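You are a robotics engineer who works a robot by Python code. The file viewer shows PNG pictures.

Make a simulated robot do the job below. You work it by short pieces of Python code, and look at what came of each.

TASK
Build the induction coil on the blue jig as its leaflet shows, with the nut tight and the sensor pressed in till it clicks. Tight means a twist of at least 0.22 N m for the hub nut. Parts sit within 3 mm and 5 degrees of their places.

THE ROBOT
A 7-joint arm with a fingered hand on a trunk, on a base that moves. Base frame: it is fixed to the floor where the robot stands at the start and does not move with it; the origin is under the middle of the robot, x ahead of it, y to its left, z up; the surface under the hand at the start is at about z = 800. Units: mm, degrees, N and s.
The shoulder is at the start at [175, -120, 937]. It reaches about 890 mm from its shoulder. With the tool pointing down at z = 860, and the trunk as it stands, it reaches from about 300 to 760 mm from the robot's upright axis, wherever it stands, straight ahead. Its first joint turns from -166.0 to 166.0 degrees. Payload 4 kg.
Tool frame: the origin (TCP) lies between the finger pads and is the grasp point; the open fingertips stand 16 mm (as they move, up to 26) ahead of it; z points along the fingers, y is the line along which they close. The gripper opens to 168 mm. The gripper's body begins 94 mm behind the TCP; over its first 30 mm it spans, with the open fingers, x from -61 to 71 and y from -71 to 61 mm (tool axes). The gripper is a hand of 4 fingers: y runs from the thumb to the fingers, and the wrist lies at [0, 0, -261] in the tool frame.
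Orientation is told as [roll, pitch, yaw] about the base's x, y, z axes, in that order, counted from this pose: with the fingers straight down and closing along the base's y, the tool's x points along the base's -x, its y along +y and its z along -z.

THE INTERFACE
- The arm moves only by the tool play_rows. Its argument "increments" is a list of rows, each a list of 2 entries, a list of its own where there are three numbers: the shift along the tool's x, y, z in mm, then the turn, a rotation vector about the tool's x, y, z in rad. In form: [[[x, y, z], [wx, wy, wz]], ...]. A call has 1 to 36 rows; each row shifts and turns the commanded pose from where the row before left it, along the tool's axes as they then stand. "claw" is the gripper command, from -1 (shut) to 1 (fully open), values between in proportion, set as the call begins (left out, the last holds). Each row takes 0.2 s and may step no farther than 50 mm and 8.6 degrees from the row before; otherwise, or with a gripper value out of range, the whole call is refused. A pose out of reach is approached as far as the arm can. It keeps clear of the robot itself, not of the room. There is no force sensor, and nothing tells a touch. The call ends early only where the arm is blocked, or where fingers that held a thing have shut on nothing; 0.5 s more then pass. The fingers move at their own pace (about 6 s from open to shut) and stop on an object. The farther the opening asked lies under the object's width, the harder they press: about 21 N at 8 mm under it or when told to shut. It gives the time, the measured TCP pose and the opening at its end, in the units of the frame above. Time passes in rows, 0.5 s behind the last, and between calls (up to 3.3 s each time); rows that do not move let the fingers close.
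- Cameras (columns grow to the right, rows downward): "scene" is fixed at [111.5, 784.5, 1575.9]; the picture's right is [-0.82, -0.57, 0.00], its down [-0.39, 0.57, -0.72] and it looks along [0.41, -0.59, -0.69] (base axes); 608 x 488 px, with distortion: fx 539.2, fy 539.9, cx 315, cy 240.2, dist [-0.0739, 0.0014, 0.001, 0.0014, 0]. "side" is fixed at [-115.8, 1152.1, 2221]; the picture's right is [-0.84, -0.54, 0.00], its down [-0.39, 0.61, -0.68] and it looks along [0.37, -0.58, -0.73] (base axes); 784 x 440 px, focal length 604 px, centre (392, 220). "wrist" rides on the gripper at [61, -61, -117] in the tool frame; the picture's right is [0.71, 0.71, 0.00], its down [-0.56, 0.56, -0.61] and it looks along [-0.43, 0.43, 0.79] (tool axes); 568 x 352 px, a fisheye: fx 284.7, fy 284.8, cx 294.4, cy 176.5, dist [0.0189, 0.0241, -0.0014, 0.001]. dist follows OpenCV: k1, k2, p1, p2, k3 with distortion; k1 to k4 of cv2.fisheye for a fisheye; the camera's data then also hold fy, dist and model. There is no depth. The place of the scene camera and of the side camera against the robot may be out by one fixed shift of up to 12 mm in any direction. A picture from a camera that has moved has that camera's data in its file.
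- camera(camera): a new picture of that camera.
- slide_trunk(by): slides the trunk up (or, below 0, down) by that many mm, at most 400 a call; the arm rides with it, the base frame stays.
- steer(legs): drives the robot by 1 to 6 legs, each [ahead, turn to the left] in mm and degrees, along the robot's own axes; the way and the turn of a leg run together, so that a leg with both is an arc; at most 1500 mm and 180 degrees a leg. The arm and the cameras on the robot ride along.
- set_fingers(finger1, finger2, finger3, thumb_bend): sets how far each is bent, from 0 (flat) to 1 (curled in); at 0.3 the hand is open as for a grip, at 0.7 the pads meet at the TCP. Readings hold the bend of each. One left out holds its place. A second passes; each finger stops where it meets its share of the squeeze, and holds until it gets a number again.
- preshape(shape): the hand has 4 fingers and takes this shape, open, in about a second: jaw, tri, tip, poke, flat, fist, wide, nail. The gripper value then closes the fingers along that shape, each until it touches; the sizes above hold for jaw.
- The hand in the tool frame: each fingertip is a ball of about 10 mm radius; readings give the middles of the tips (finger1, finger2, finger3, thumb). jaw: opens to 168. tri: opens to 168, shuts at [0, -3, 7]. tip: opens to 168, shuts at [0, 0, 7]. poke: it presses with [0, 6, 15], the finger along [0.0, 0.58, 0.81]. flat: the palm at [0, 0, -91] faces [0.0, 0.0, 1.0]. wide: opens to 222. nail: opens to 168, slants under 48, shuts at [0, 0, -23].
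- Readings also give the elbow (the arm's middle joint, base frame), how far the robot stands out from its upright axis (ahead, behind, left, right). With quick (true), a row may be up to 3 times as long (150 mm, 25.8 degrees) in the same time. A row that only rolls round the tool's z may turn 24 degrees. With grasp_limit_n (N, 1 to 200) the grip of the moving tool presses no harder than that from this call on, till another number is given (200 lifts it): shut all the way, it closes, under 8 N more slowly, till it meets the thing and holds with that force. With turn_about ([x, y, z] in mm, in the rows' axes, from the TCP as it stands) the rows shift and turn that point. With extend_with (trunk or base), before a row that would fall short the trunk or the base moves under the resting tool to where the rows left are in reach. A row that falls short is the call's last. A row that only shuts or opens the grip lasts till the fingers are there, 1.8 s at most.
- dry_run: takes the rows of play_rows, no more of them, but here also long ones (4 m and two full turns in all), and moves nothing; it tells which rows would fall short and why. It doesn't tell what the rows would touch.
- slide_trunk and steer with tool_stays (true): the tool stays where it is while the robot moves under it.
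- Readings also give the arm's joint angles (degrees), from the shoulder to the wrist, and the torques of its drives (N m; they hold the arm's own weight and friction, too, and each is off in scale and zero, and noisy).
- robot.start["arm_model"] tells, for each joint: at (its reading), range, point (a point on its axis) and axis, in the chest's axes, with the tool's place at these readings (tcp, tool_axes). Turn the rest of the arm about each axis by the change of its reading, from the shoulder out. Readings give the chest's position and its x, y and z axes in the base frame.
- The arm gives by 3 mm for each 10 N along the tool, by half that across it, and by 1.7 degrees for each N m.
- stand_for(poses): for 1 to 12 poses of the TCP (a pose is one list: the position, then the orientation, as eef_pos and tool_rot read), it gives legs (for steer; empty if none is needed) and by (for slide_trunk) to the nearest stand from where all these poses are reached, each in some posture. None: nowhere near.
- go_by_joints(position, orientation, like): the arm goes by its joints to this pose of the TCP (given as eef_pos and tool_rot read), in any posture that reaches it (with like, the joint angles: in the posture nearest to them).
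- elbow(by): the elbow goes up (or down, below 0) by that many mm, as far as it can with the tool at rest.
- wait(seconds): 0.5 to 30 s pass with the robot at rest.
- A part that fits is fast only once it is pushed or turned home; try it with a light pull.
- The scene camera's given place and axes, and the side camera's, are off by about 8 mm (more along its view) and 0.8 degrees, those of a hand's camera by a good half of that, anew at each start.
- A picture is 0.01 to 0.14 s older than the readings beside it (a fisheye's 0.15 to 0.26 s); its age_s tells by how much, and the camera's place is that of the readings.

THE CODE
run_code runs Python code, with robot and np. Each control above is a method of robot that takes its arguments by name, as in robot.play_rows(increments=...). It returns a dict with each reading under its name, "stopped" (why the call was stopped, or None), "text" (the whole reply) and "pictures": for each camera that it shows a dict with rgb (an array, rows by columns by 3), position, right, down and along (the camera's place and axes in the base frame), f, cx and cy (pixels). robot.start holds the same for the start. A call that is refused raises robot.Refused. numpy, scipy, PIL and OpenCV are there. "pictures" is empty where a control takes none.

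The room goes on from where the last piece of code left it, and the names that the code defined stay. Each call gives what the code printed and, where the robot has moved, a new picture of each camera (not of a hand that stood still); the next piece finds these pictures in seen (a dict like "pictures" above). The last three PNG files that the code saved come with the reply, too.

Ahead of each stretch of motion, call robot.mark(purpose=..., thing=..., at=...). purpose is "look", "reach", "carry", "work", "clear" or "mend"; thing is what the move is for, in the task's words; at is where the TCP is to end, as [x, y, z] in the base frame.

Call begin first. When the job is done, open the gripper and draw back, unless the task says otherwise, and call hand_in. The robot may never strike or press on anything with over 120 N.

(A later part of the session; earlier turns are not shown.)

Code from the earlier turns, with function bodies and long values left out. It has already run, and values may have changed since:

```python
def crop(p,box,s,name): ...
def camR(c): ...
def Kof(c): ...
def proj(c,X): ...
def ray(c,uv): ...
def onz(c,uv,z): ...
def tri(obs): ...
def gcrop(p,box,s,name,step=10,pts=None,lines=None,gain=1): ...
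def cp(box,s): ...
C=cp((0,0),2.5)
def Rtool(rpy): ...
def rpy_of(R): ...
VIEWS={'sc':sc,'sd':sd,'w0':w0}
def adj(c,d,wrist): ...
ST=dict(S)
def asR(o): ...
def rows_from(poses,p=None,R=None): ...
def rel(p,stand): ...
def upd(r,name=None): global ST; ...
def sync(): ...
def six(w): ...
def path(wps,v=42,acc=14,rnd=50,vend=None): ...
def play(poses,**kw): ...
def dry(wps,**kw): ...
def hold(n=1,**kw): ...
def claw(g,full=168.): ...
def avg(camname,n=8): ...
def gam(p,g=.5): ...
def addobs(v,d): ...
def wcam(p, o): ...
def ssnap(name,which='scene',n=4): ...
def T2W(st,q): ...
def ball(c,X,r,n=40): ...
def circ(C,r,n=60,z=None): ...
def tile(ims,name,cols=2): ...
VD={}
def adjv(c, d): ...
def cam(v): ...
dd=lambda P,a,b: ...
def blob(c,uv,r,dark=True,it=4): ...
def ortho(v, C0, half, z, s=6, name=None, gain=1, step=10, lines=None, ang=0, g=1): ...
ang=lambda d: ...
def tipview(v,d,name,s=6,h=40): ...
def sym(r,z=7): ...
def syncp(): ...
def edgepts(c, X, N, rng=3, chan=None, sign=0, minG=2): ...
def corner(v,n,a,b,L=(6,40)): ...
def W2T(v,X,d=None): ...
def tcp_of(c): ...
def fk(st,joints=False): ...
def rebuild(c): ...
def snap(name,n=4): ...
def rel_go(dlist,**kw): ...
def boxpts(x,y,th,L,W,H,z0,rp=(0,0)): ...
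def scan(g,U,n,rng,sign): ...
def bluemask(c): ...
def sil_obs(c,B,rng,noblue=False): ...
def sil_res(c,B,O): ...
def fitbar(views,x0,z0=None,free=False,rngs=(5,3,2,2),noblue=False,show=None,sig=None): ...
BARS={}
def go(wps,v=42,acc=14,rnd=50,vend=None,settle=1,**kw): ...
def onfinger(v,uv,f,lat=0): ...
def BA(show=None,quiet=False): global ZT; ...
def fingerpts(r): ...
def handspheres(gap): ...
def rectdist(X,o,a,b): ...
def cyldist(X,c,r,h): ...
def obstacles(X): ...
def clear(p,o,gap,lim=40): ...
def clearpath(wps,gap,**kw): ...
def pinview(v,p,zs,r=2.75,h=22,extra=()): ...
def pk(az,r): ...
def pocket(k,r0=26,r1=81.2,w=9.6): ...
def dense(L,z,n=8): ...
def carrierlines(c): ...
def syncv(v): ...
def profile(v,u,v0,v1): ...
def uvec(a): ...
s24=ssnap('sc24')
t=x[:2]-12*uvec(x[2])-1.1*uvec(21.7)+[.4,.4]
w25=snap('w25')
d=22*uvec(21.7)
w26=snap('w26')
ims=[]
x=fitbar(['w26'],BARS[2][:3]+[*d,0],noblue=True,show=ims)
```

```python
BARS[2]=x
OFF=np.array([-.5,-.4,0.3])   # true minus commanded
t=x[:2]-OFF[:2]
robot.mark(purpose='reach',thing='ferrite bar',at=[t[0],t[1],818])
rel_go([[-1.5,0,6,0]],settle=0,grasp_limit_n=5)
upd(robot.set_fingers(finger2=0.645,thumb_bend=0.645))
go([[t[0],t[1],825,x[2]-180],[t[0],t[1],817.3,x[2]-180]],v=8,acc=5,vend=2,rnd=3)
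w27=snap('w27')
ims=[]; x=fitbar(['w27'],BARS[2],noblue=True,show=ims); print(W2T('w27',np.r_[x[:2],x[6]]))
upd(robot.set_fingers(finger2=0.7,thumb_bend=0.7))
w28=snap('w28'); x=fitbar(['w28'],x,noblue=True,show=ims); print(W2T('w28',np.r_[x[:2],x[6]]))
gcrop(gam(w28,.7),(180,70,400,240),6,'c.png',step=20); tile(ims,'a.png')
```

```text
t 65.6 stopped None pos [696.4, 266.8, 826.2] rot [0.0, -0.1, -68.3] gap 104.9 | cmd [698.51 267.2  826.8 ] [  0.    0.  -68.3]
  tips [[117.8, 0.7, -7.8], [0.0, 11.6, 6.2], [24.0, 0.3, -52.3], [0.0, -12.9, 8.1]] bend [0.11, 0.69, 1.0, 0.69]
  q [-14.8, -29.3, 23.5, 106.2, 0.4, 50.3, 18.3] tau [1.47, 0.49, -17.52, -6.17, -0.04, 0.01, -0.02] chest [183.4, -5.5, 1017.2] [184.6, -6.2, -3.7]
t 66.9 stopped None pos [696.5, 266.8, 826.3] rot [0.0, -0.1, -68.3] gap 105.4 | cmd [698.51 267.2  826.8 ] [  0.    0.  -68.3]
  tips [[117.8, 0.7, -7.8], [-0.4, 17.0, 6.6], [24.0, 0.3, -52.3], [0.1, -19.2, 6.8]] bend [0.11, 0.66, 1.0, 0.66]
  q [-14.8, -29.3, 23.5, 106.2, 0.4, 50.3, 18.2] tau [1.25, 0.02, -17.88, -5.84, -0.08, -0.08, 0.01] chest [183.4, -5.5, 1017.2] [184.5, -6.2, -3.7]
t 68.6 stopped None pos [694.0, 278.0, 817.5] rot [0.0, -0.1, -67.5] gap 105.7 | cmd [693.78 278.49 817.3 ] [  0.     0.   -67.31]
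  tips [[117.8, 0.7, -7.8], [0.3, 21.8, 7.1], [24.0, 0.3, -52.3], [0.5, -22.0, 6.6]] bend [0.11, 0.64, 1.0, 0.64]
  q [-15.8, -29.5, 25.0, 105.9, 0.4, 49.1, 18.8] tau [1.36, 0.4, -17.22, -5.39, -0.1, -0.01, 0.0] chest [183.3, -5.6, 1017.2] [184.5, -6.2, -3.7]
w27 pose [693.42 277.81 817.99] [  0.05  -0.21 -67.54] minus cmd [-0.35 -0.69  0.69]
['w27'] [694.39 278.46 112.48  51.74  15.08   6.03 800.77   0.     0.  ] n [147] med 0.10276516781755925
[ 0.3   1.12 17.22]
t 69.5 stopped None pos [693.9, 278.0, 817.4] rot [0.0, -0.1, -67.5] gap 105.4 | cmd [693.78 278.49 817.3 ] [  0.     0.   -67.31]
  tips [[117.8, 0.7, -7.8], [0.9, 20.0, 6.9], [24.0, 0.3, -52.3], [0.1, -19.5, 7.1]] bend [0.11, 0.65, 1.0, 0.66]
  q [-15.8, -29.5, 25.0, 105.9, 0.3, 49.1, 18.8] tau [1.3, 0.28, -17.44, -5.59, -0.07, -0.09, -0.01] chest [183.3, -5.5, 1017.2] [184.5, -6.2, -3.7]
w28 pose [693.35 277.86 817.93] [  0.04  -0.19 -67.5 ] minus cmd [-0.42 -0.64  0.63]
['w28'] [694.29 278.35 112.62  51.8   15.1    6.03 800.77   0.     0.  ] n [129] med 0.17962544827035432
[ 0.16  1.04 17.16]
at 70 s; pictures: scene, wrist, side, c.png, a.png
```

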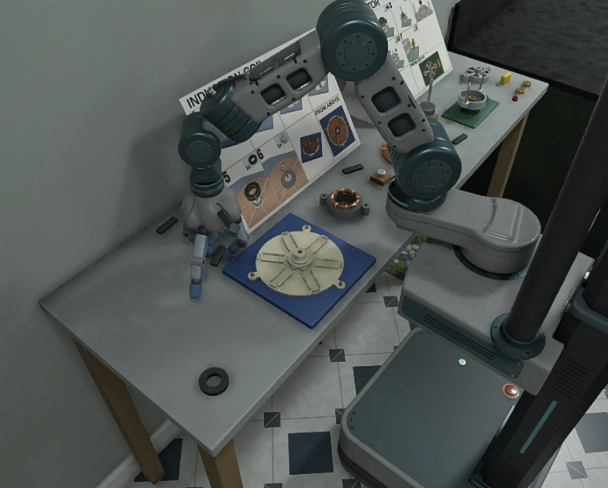

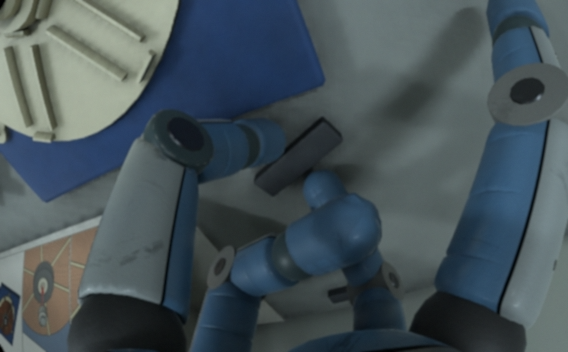

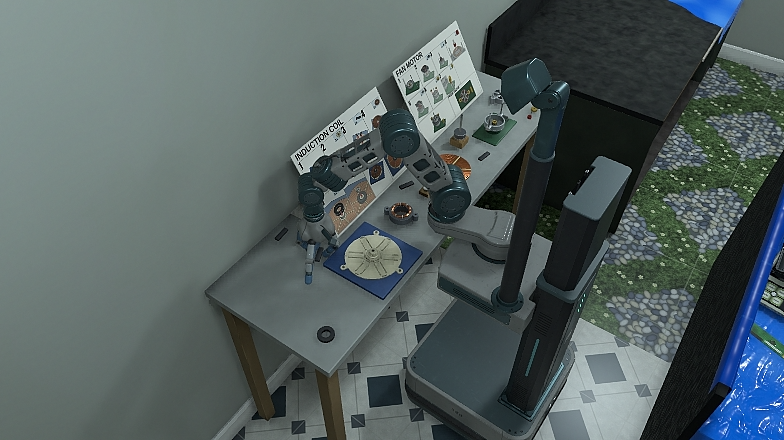

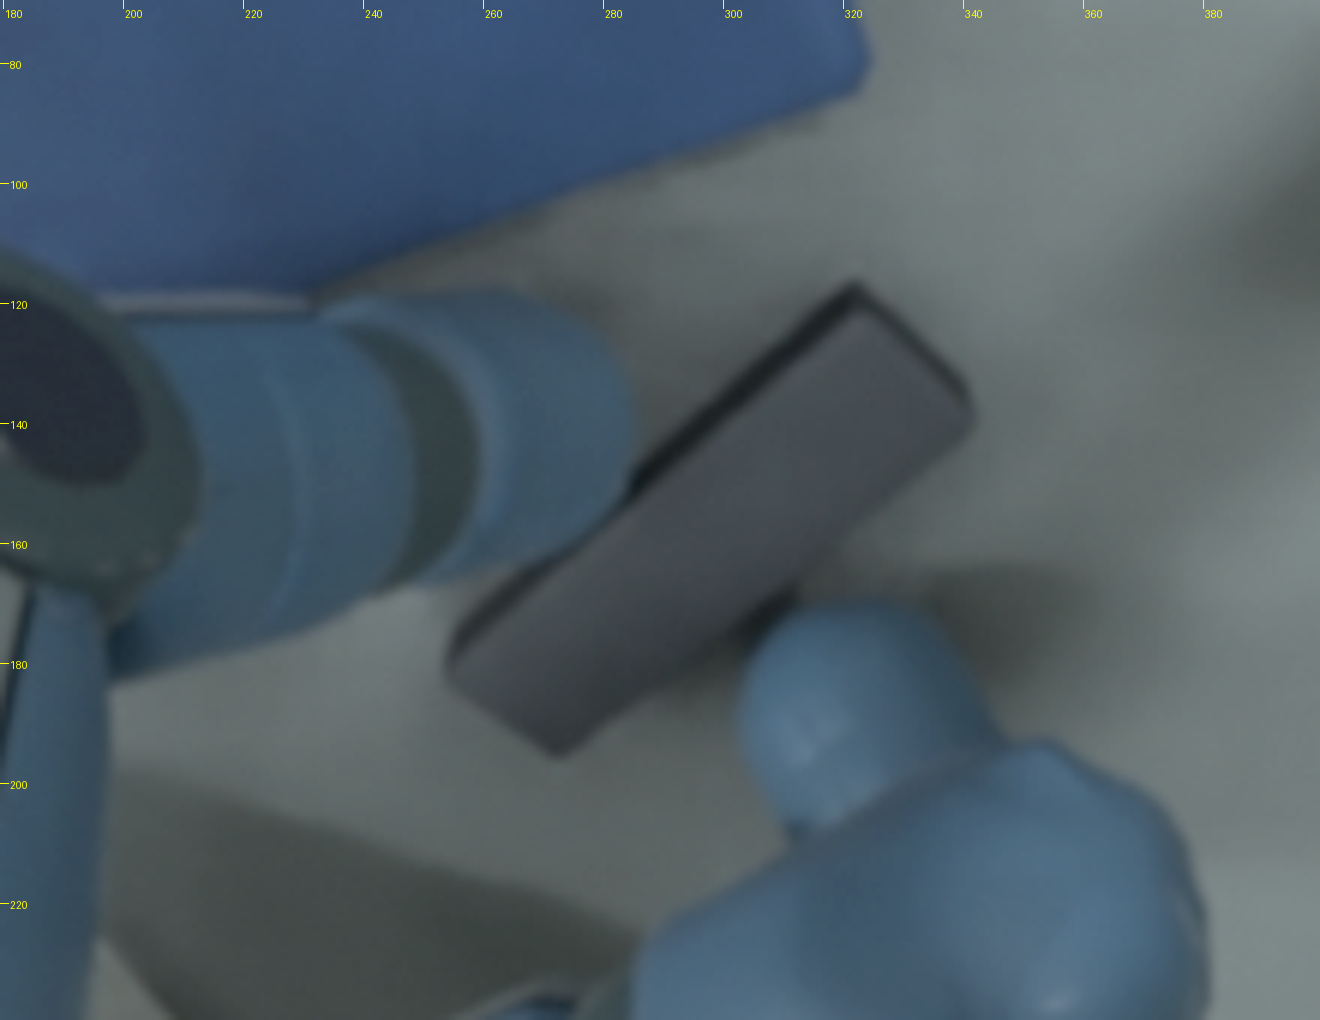

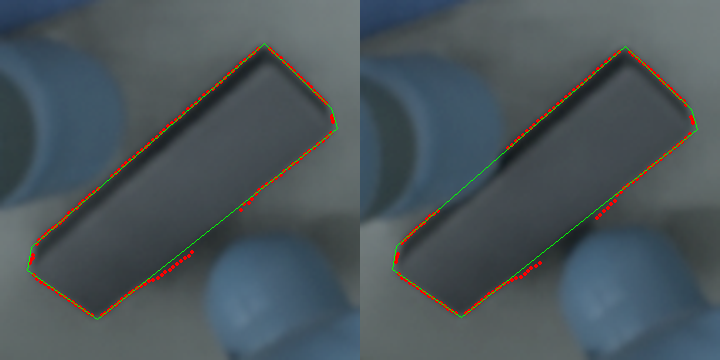

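```python
upd(robot.wait(seconds=1.5))
w29=snap('w29'); ims=[]; x=fitbar(['w29'],x,noblue=True,show=ims); print(W2T('w29',np.r_[x[:2],x[6]]))
gcrop(gam(w29,.7),(180,70,400,240),6,'c.png',step=20)
```

```text
t 71.0 stopped None pos [693.8, 278.0, 817.3] rot [0.0, -0.1, -67.5] gap 105.4 | cmd [693.78 278.49 817.3 ] [  0.     0.   -67.31]
  tips [[117.8, 0.7, -7.8], [-0.6, 20.5, 6.7], [24.0, 0.3, -52.3], [0.1, -19.5, 7.1]] bend [0.11, 0.65, 1.0, 0.66]
  q [-15.8, -29.5, 25.1, 105.9, 0.3, 49.2, 18.8] tau [1.33, 0.49, -17.52, -5.63, 0.01, -0.21, 0.01] chest [183.3, -5.5, 1017.2] [184.5, -6.2, -3.7]
w29 pose [693.27 277.84 817.86] [ -0.04  -0.21 -67.51] minus cmd [-0.51 -0.65  0.56]
['w29'] [694.27 278.36 112.55  51.83  15.06   6.03 800.77   0.     0.  ] n [121] med 0.10457949201613798
[ 0.16  1.13 17.09]
at 71 s; pictures: scene, wrist, side, c.png
```

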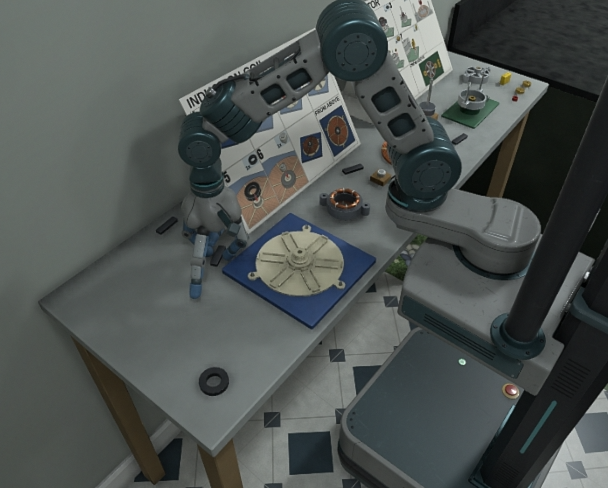

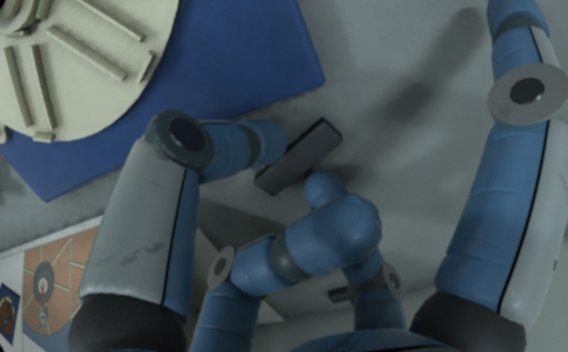

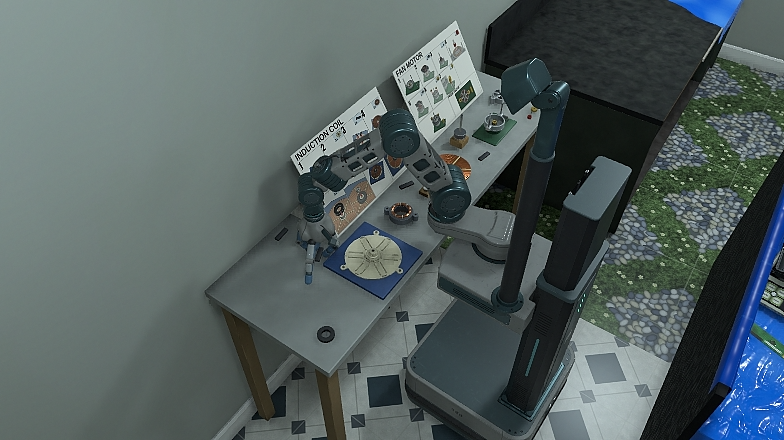

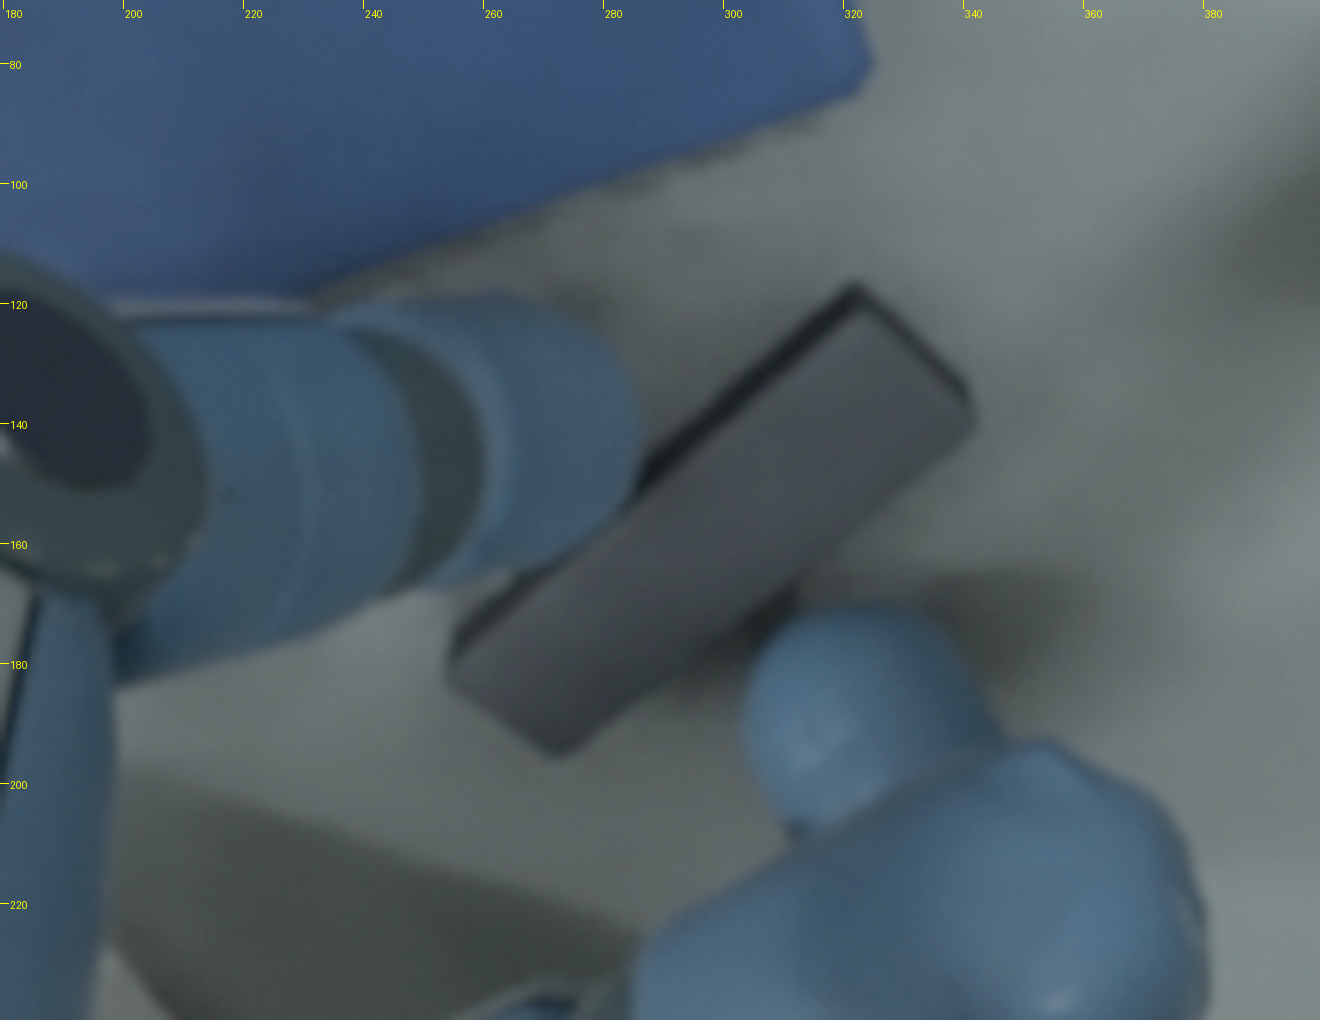

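```python
rel_go([[0,0,0.8,0]],settle=0,grasp_limit_n=8)
upd(robot.set_fingers(finger2=0.7,thumb_bend=0.7))
w30=snap('w30'); ims=[]; x=fitbar(['w30'],x,noblue=True,show=ims); print(W2T('w30',np.r_[x[:2],x[6]]))
gcrop(gam(w30,.7),(180,70,400,240),6,'c.png',step=20)
```

```text
t 71.4 stopped None pos [693.8, 278.0, 817.4] rot [0.0, -0.1, -67.5] gap 105.4 | cmd [693.78 278.49 818.1 ] [  0.     0.   -67.31]
  tips [[117.8, 0.7, -7.8], [-0.6, 20.5, 6.7], [24.0, 0.3, -52.3], [0.1, -19.5, 7.1]] bend [0.11, 0.65, 1.0, 0.66]
  q [-15.8, -29.5, 25.1, 105.9, 0.3, 49.2, 18.8] tau [1.16, 0.24, -18.25, -5.62, -0.06, -0.07, 0.03] chest [183.3, -5.5, 1017.2] [184.5, -6.2, -3.7]
t 72.7 stopped None pos [693.6, 277.1, 817.7] rot [-0.1, -0.1, -67.5] gap 104.7 | cmd [693.78 278.49 818.1 ] [  0.     0.   -67.31]
  tips [[117.8, 0.7, -7.8], [-0.4, 17.6, 7.6], [24.0, 0.3, -52.3], [-0.2, -11.9, 7.7]] bend [0.11, 0.66, 1.0, 0.7]
  q [-15.9, -29.5, 24.9, 105.9, 0.3, 49.4, 18.8] tau [1.25, 0.51, -17.07, -5.81, -0.06, -0.55, 0.01] chest [183.1, -5.6, 1017.3] [184.5, -6.2, -3.7]
w30 pose [692.52 277.81 818.82] [ -0.06  -0.22 -67.48] minus cmd [-1.25 -0.68  0.72]
['w30'] [694.93 278.64 112.67  51.95  15.04   6.04 800.77   0.     0.  ] n [102] med 0.10625198519631583
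[-0.09  2.56 18.05]
at 73 s; pictures: scene, wrist, side, c.png
```

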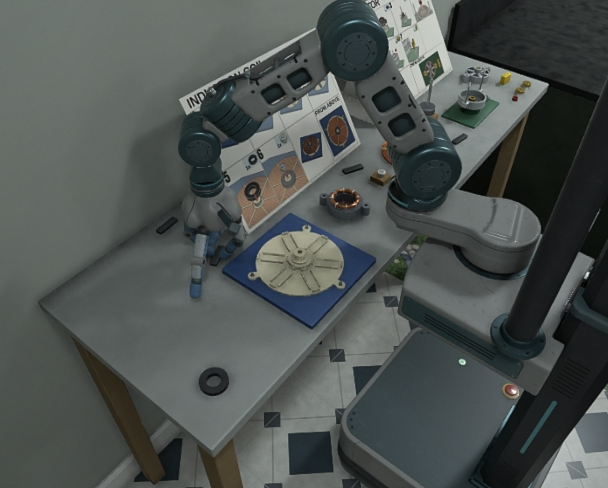

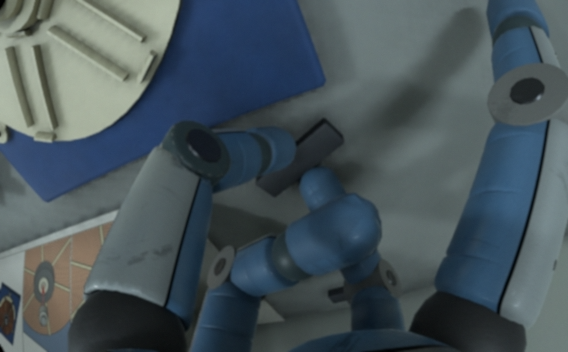

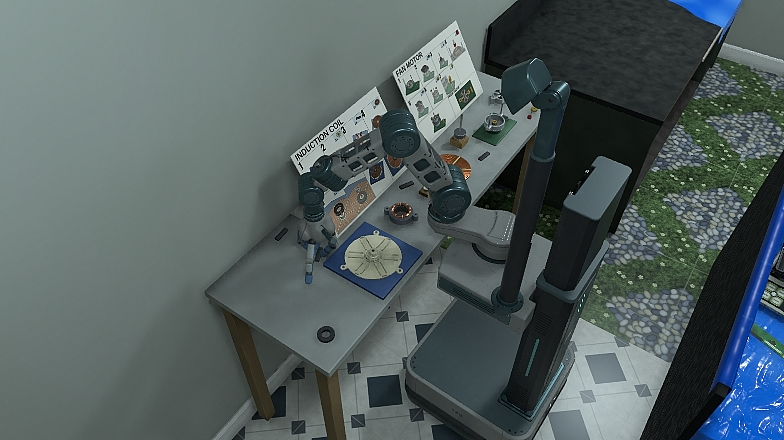

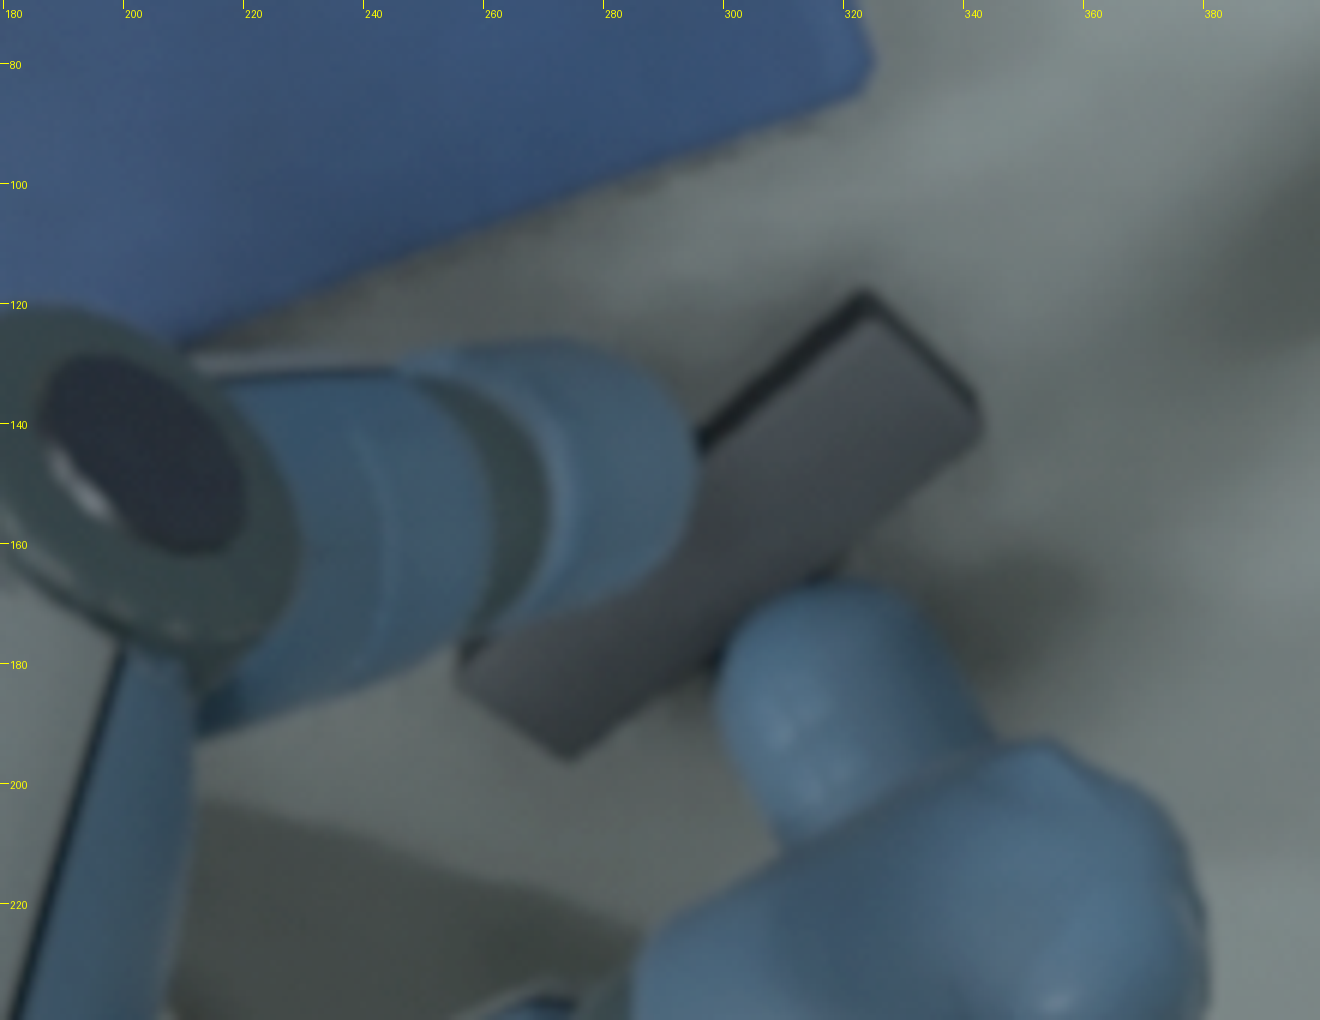

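```python
robot.mark(purpose='carry',thing='ferrite bar',at=[547,259,836])
rel_go([[0,0,10,0]],v=6,acc=3,vend=6,settle=2)
w31=snap('w31'); s31=ssnap('sc31')
def inhand(v,q=(0,2.5,18),show=None,extra=(),ang0=0):
    st=VIEWS[v]['st']; X=T2W(st,q)[0]+VD.get(v,np.zeros(6))[:3]
    x=fitbar([v,*extra],[X[0],X[1],st['tool_rot'][2]+ang0],z0=X[2],noblue=True,show=show,rngs=(6,4,2,2),sig=[100,100,100,.02,.05,.02,10,3,3])
    q=W2T(v,np.r_[x[:2],x[6]]); print(' in hand',q,'dyaw',x[2]-st['tool_rot'][2]); return x,q
DIM=[52,15.05,6.]
ims=[]; inhand('w30',show=ims); inhand('w31',show=ims)
gcrop(gam(w31,.7),(180,70,400,240),6,'c.png',step=20); tile(ims,'a.png')
```

```text
t 73.8 stopped None pos [692.3, 277.8, 827.9] rot [0.0, -0.2, -67.5] gap 104.3 | cmd [693.78 278.49 828.1 ] [  0.     0.   -67.31]
  tips [[117.8, 0.7, -7.8], [-0.3, 15.9, 7.4], [24.0, 0.3, -52.3], [-0.1, -9.5, 7.3]] bend [0.11, 0.67, 1.0, 0.7]
  q [-15.9, -29.4, 23.8, 105.5, 0.4, 50.8, 18.7] tau [1.0, 0.37, -17.59, -6.01, -0.09, -0.09, 0.01] chest [183.4, -5.5, 1017.2] [184.5, -6.2, -3.7]
w31 pose [693.03 277.24 828.23] [  0.02  -0.27 -67.54] minus cmd [-0.75 -1.26  0.13]
['w30'] [694.67 278.69 -67.22  52.    15.04   6.   801.23  -0.98   0.32] n [102] med 0.09844820217639616
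 in hand [ 0.06  2.34 17.59] dyaw 0.2682652100717746
['w31'] [696.7  278.75 -67.56  52.    15.05   6.   800.7   -0.34  -0.03] n [87] med 0.0974235605658593
 in hand [ 0.13  3.96 27.53] dyaw -0.02172927775467315
at 74 s; pictures: scene, wrist, side, c.png, a.png
```

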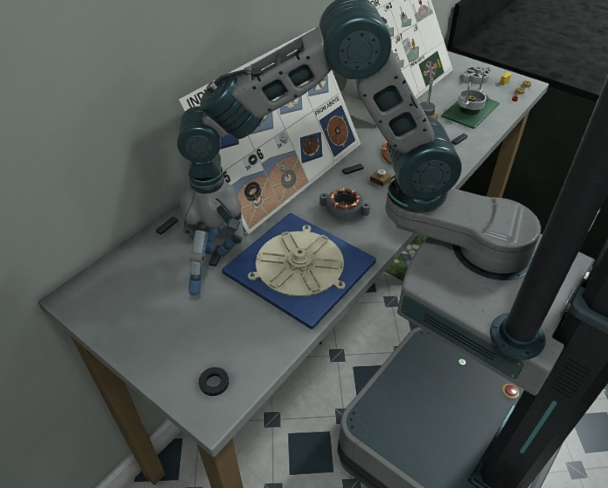

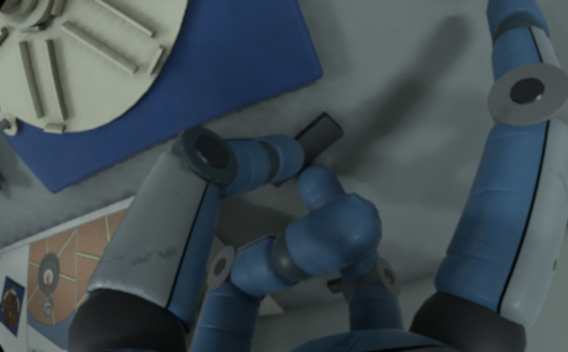

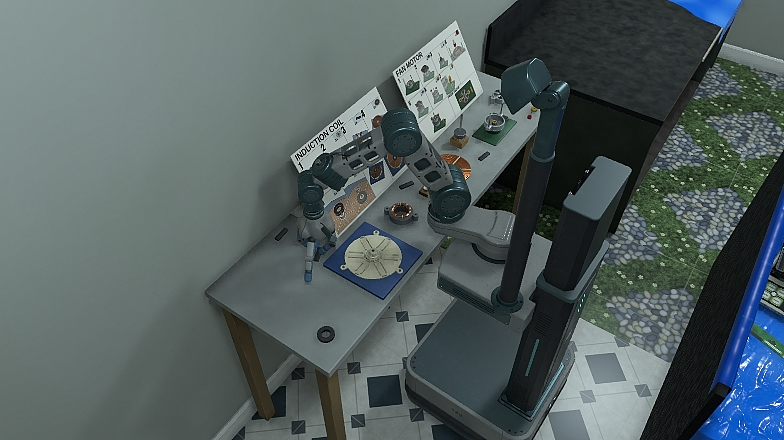

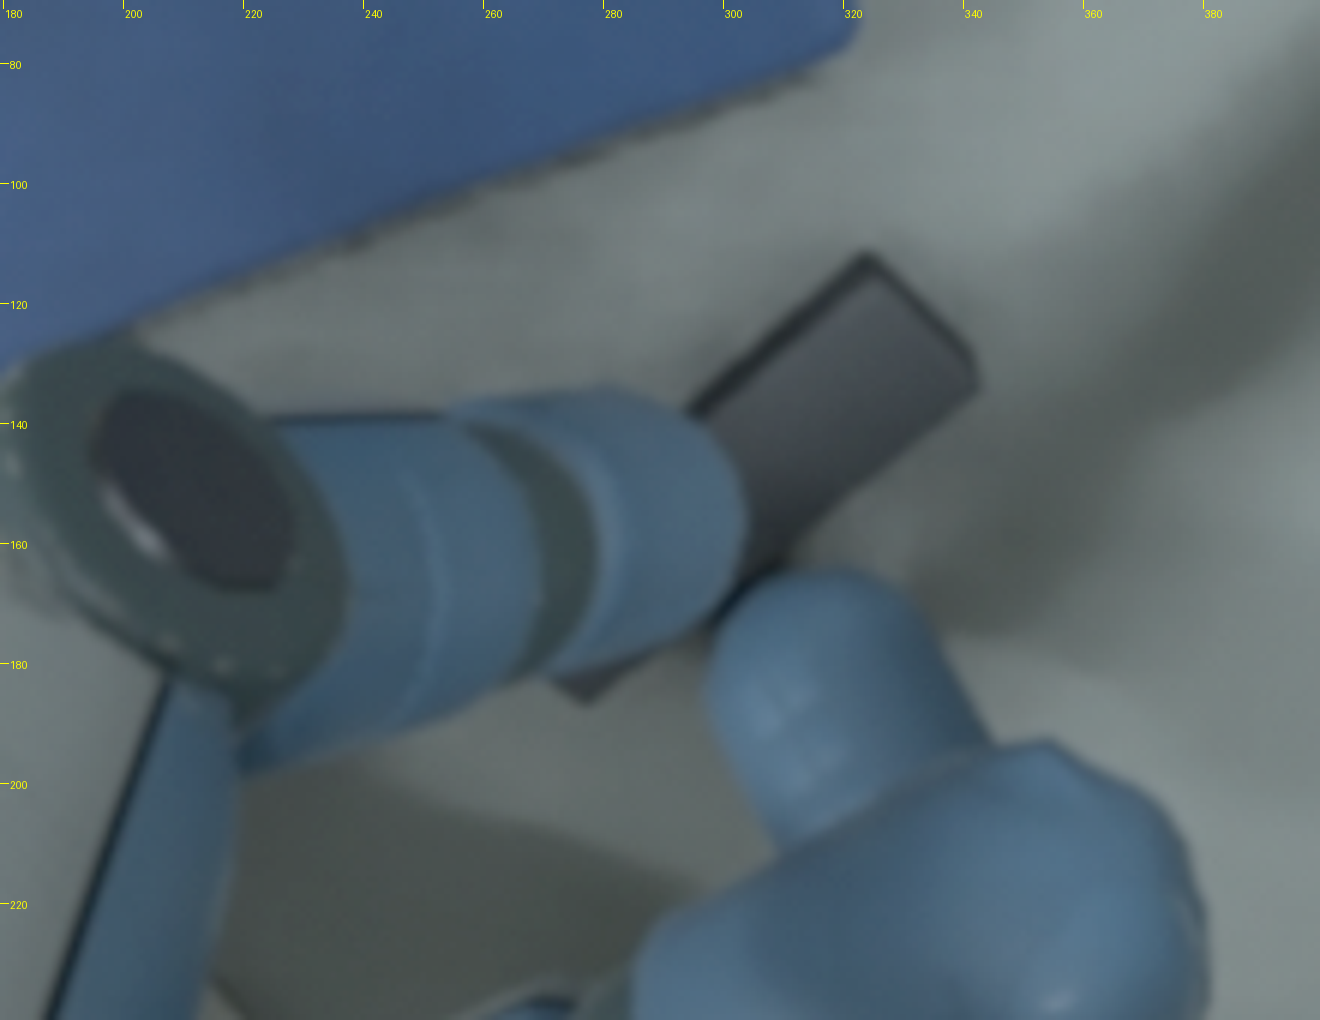

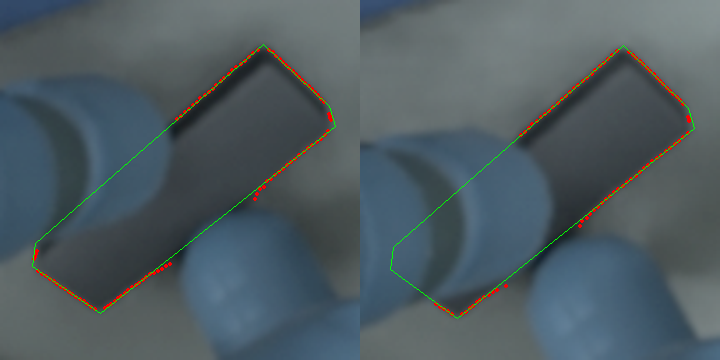

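```python
robot.mark(purpose='mend',thing='ferrite bar',at=[706,346,820])
rel_go([[.7,.3,-8.1,0],[12,68,-8.1,0]],v=12,acc=4,vend=4,rnd=0.5)
w32=snap('w32'); s32=ssnap('sc32')
ims=[]; x,q=inhand('w32',q=(0,3,20),show=ims)
tile(ims,'a.png')
```

```text
t 76.1 stopped None pos [706.2, 345.2, 820.8] rot [0.0, -0.2, -67.5] gap 104.3 | cmd [705.78 346.49 820.  ] [  0.     0.   -67.31]
  tips [[117.8, 0.7, -7.8], [-0.3, 15.4, 7.7], [24.0, 0.3, -52.3], [-0.1, -9.5, 7.3]] bend [0.11, 0.67, 1.0, 0.7]
  q [-22.5, -26.4, 33.3, 91.5, 0.5, 55.3, 22.2] tau [0.61, 0.07, -18.82, -6.03, -0.25, -0.46, 0.05] chest [183.2, -5.7, 1017.2] [184.5, -6.2, -3.7]
w32 pose [704.97 345.44 821.45] [  0.02  -0.31 -67.53] minus cmd [-0.8  -1.05  1.45]
['w32'] [707.5  345.16 -68.31  52.    15.05   6.   801.26  -0.52   0.24] n [88] med 0.09350565895495838
 in hand [-1.11  2.22 20.2 ] dyaw -0.7764386225170767
at 76 s; pictures: scene, wrist, side, a.png
```

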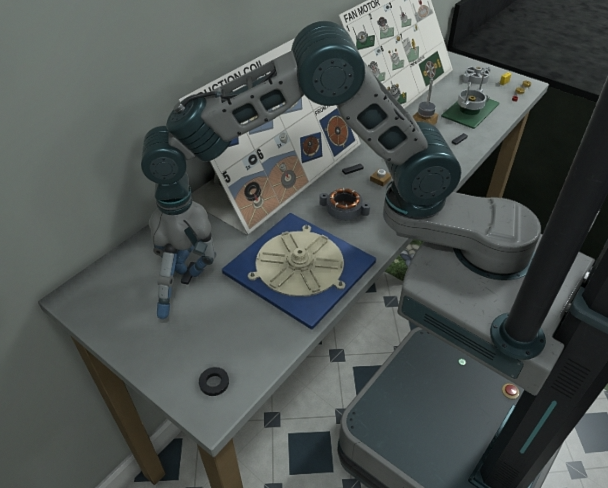

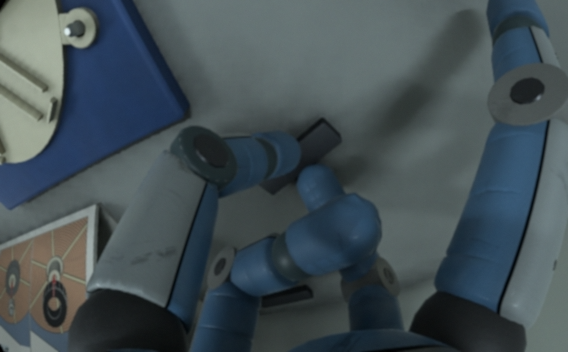

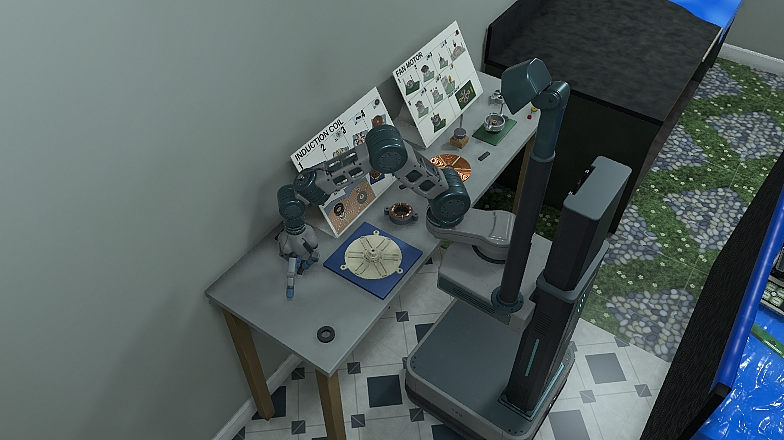

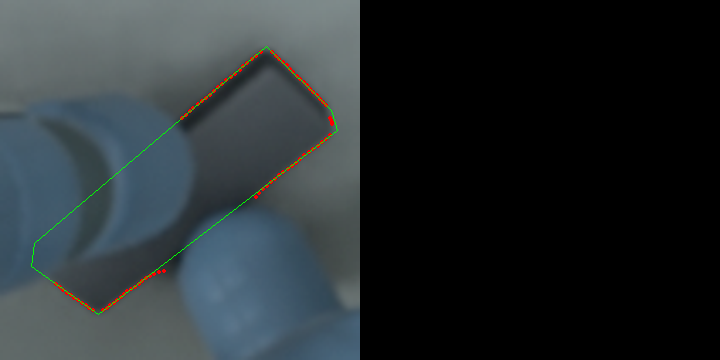

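```python
BARS[2]=np.r_[707.7,345.1,111.7]
robot.mark(purpose='reach',thing='ferrite bar',at=[707.7,345,788])
rel_go([[0,0,30,0]],v=20,acc=8,settle=0,grasp_limit_n=200)
upd(robot.preshape(shape='nail'))
hold(1,claw=claw(25))
while abs(ST['fingertips'][1][1])>24.5 and ST['time_s']<90: upd(robot.wait(seconds=0.5))
upd(robot.set_fingers(finger3=1.0,finger1=0.0))
upd(robot.wait(seconds=1.0))
```

```text
t 77.2 stopped None pos [704.8, 346.4, 848.9] rot [0.0, -0.1, -67.5] gap 104.3 | cmd [705.78 346.49 850.  ] [  0.     0.   -67.31]
  tips [[117.8, 0.7, -7.8], [0.4, 14.8, 6.0], [24.0, 0.3, -52.3], [-0.1, -9.5, 7.3]] bend [0.11, 0.67, 1.0, 0.7]
  q [-22.9, -25.9, 30.6, 89.6, 0.4, 59.8, 22.0] tau [0.9, 0.31, -21.01, -6.31, -0.01, 0.02, 0.02] chest [183.5, -5.4, 1017.2] [184.5, -6.2, -3.7]
t 78.1 stopped None pos [704.6, 346.3, 849.0] rot [0.0, -0.2, -67.5] gap 168.1 | cmd [705.78 346.49 850.  ] [  0.     0.   -67.31]
  tips [[124.4, -0.1, -13.4], [-0.1, 88.1, 9.2], [-118.2, -0.4, -7.9], [0.0, -91.4, 7.4]] bend [0.04, 0.33, 0.1, 0.3]
  q [-22.9, -25.9, 30.7, 89.6, 0.5, 59.8, 22.0] tau [1.2, 0.3, -20.35, -6.5, 0.01, 0.01, -0.01] chest [183.4, -5.5, 1017.2] [184.5, -6.2, -3.7]
t 80.9 stopped None pos [704.6, 346.4, 848.9] rot [0.0, -0.2, -67.5] gap 25.5 | cmd [705.78 346.49 850.  ] [  0.     0.   -67.31]
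  tips [[123.2, -1.0, -13.6], [0.1, 21.7, -23.9], [-124.5, 0.0, -13.4], [0.2, -20.4, -22.6]] bend [0.06, 0.72, 0.04, 0.48]
  q [-22.9, -25.9, 30.7, 89.6, 0.5, 59.8, 22.0] tau [1.29, 0.41, -20.5, -6.44, -0.06, -0.05, 0.03] chest [183.4, -5.5, 1017.2] [184.5, -6.2, -3.7]
t 82.2 stopped None pos [704.6, 346.4, 848.9] rot [0.0, -0.2, -67.5] gap 113.0 | cmd [705.78 346.49 850.  ] [  0.     0.   -67.31]
  tips [[126.5, 0.1, -15.2], [-1.1, 21.9, -23.0], [-89.7, 0.6, 7.9], [-0.4, -22.3, -22.7]] bend [0.01, 0.71, 0.32, 0.48]
  q [-22.9, -25.9, 30.7, 89.6, 0.5, 59.8, 22.0] tau [1.33, 0.42, -20.73, -6.47, -0.04, -0.06, 0.0] chest [183.4, -5.5, 1017.2] [184.5, -6.2, -3.7]
t 83.2 stopped None pos [704.6, 346.4, 848.9] rot [0.0, -0.2, -67.5] gap 113.0 | cmd [705.78 346.49 850.  ] [  0.     0.   -67.31]
  tips [[126.5, 0.1, -15.2], [-1.1, 21.9, -23.0], [-51.6, 0.4, 14.8], [-0.4, -22.3, -22.7]] bend [0.01, 0.71, 0.49, 0.48]
  q [-22.9, -25.9, 30.7, 89.6, 0.5, 59.8, 22.0] tau [1.17, 0.33, -20.43, -6.65, -0.08, -0.06, 0.01] chest [183.4, -5.5, 1017.2] [184.5, -6.2, -3.7]
at 83 s; pictures: scene, wrist, side
```

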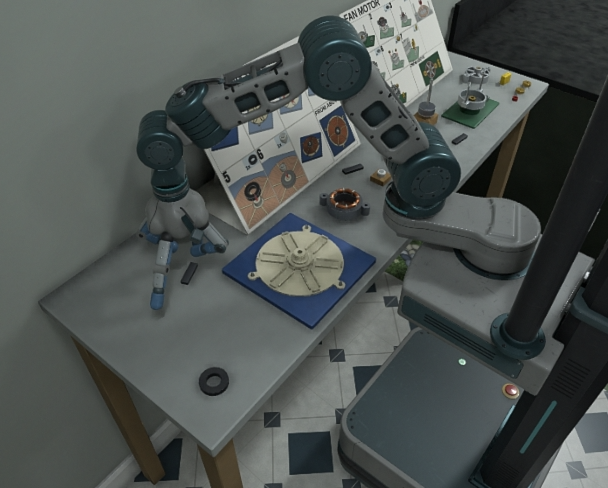

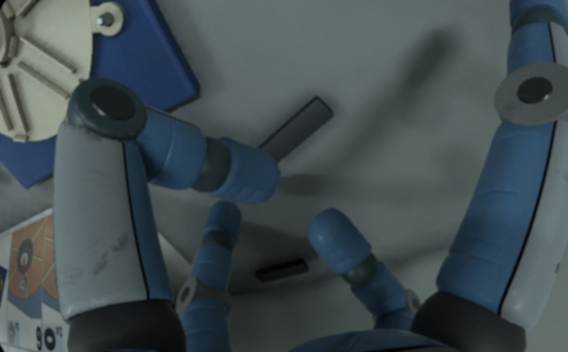

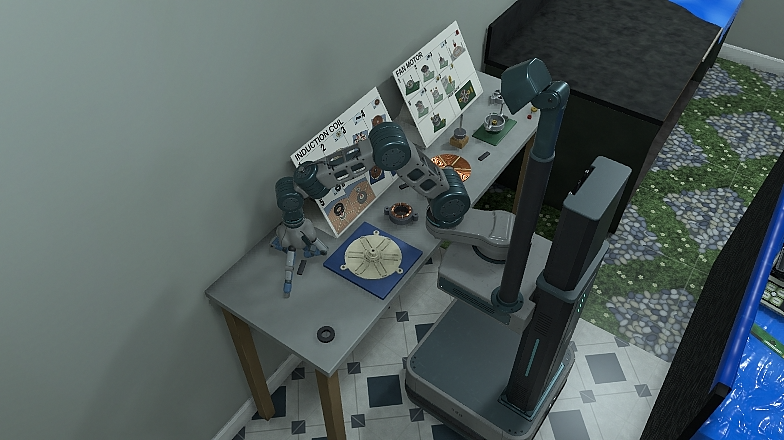

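```python
upd(robot.wait(seconds=4.5))
w33=snap('w33')
hold(1,claw=claw(29))
w34=snap('w34')
gcrop(gam(w33,.7),(0,0,568,352),2.5,'c.png',step=20)
```

```text
t 87.7 stopped None pos [704.6, 346.4, 848.9] rot [0.0, -0.2, -67.5] gap 113.0 | cmd [705.78 346.49 850.  ] [  0.     0.   -67.31]
  tips [[126.5, 0.1, -15.2], [-1.1, 21.9, -23.0], [23.7, -0.1, -47.4], [-0.4, -22.3, -22.7]] bend [0.01, 0.71, 0.98, 0.48]
  q [-22.9, -25.9, 30.7, 89.6, 0.5, 59.8, 22.0] tau [1.25, 0.15, -20.28, -6.29, -0.08, -0.03, 0.0] chest [183.4, -5.5, 1017.2] [184.5, -6.2, -3.7]
w33 pose [704.41 347.59 849.89] [  0.    -0.24 -67.47] minus cmd [-1.36  1.09 -0.11]
t 88.6 stopped None pos [704.6, 346.4, 848.9] rot [0.0, -0.2, -67.5] gap 28.9 | cmd [705.78 346.49 850.  ] [  0.     0.   -67.31]
  tips [[124.2, -0.3, -12.9], [0.0, 24.1, -22.9], [-120.2, -0.3, -9.1], [0.3, -24.3, -23.1]] bend [0.05, 0.71, 0.08, 0.46]
  q [-22.9, -25.9, 30.7, 89.6, 0.5, 59.8, 22.0] tau [1.33, 0.24, -20.48, -6.33, -0.08, -0.08, 0.0] chest [183.4, -5.5, 1017.2] [184.5, -6.2, -3.7]
w34 pose [704.41 347.57 849.89] [  0.    -0.24 -67.47] minus cmd [-1.36  1.08 -0.11]
at 89 s; pictures: scene, wrist, side, c.png
```

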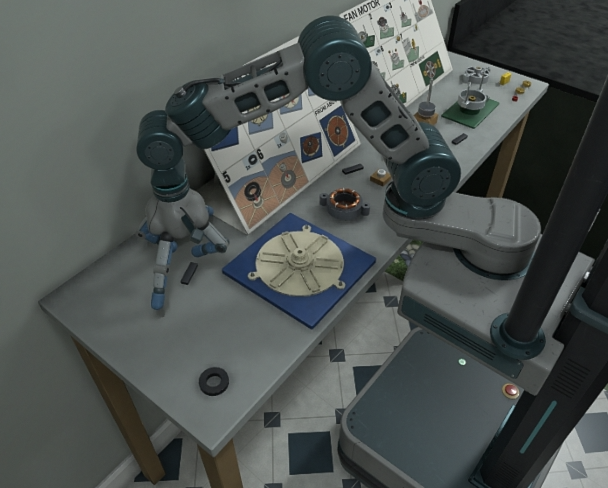

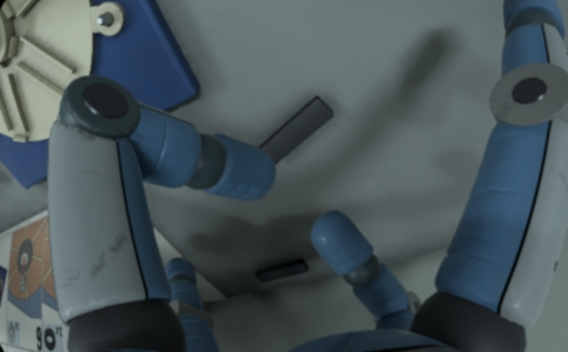

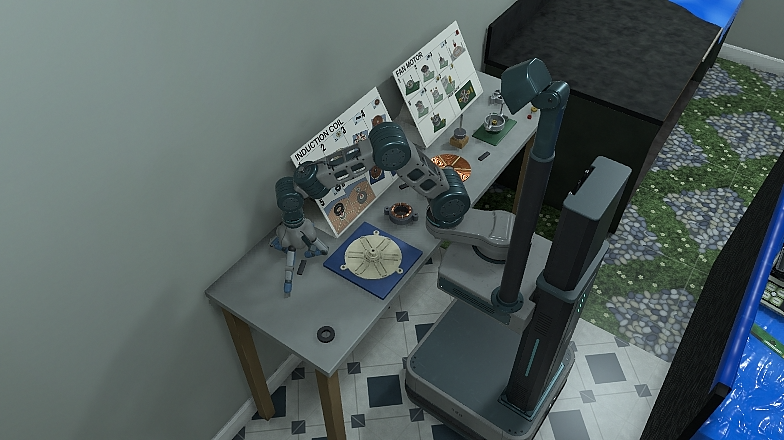

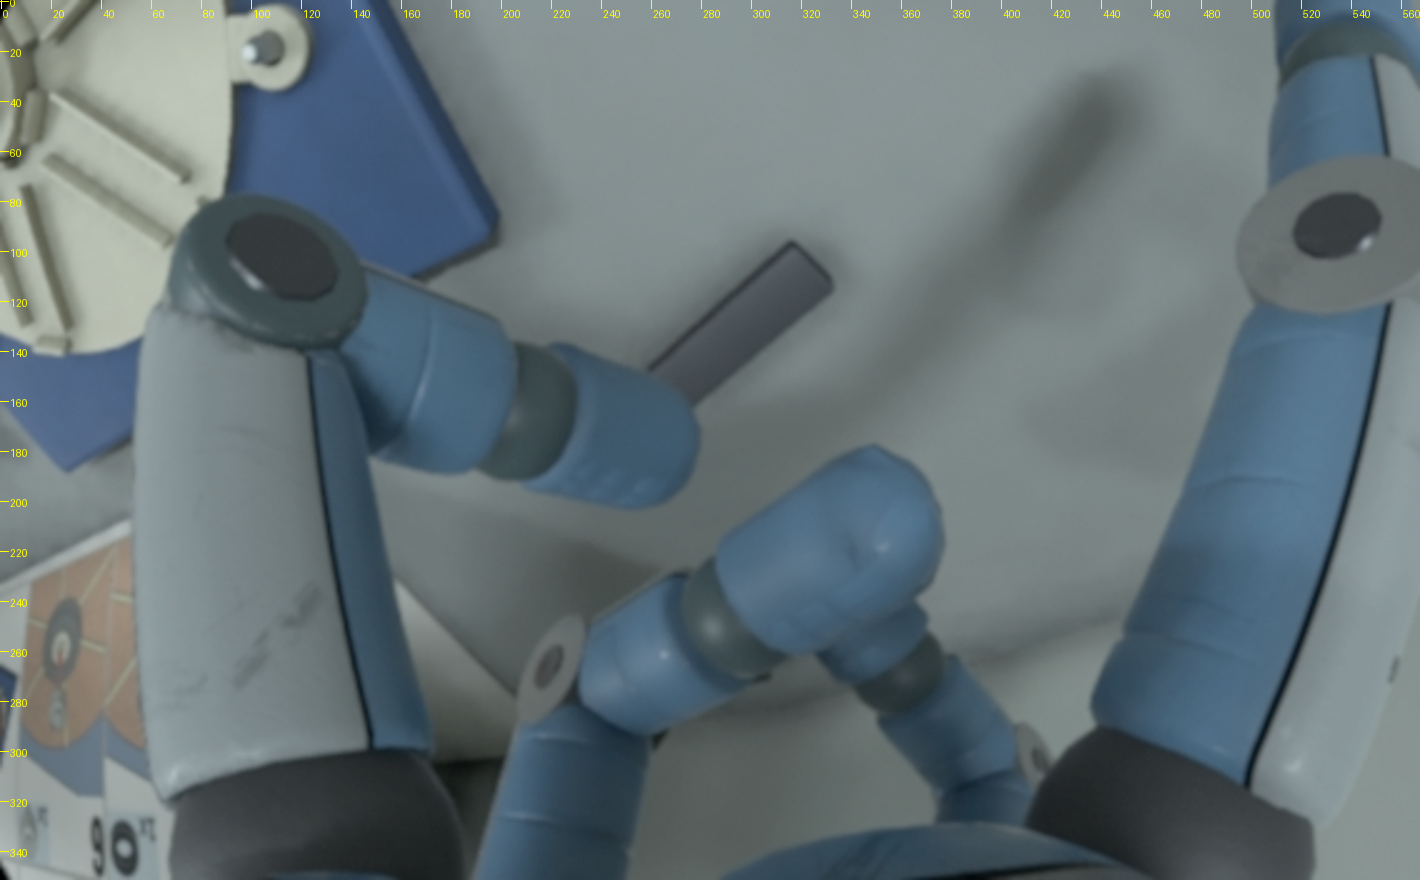

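```python
print('f3 .71 knuckle',onfinger('w22',(209,272),2,12))
print('f3 .82',onfinger('w23',C(548,665),2,12),onfinger('w23',C(720,528),2))
print('f3 .98',onfinger('w33',C(549,664),2,12),onfinger('w33',C(727,620),2))
print('nail f2 dip',onfinger('w10',C(898,672),1),'thumb dip',onfinger('w10',C(517,410),3),'knuckle',onfinger('w10',C(272,254),3,13),onfinger('w33',C(283,257),3,13))
tile([gcrop(gam(VIEWS[v],.7),(180,130,400,320),3.2,None,step=20) for v in ['w22','w24','w25','w29']],'a.png')
```

```text
f3 .71 knuckle [ 40.86 -42.35]
f3 .82 [ 32.98 -42.46] [  4.34 -21.58]
f3 .98 [ 32.69 -42.39] [  2.55 -42.58]
nail f2 dip [ 42.57 -34.14] thumb dip [ 41.97 -32.46] knuckle [ 75.2  -52.63] [ 74.22 -51.98]
at 89 s; pictures: a.png
```

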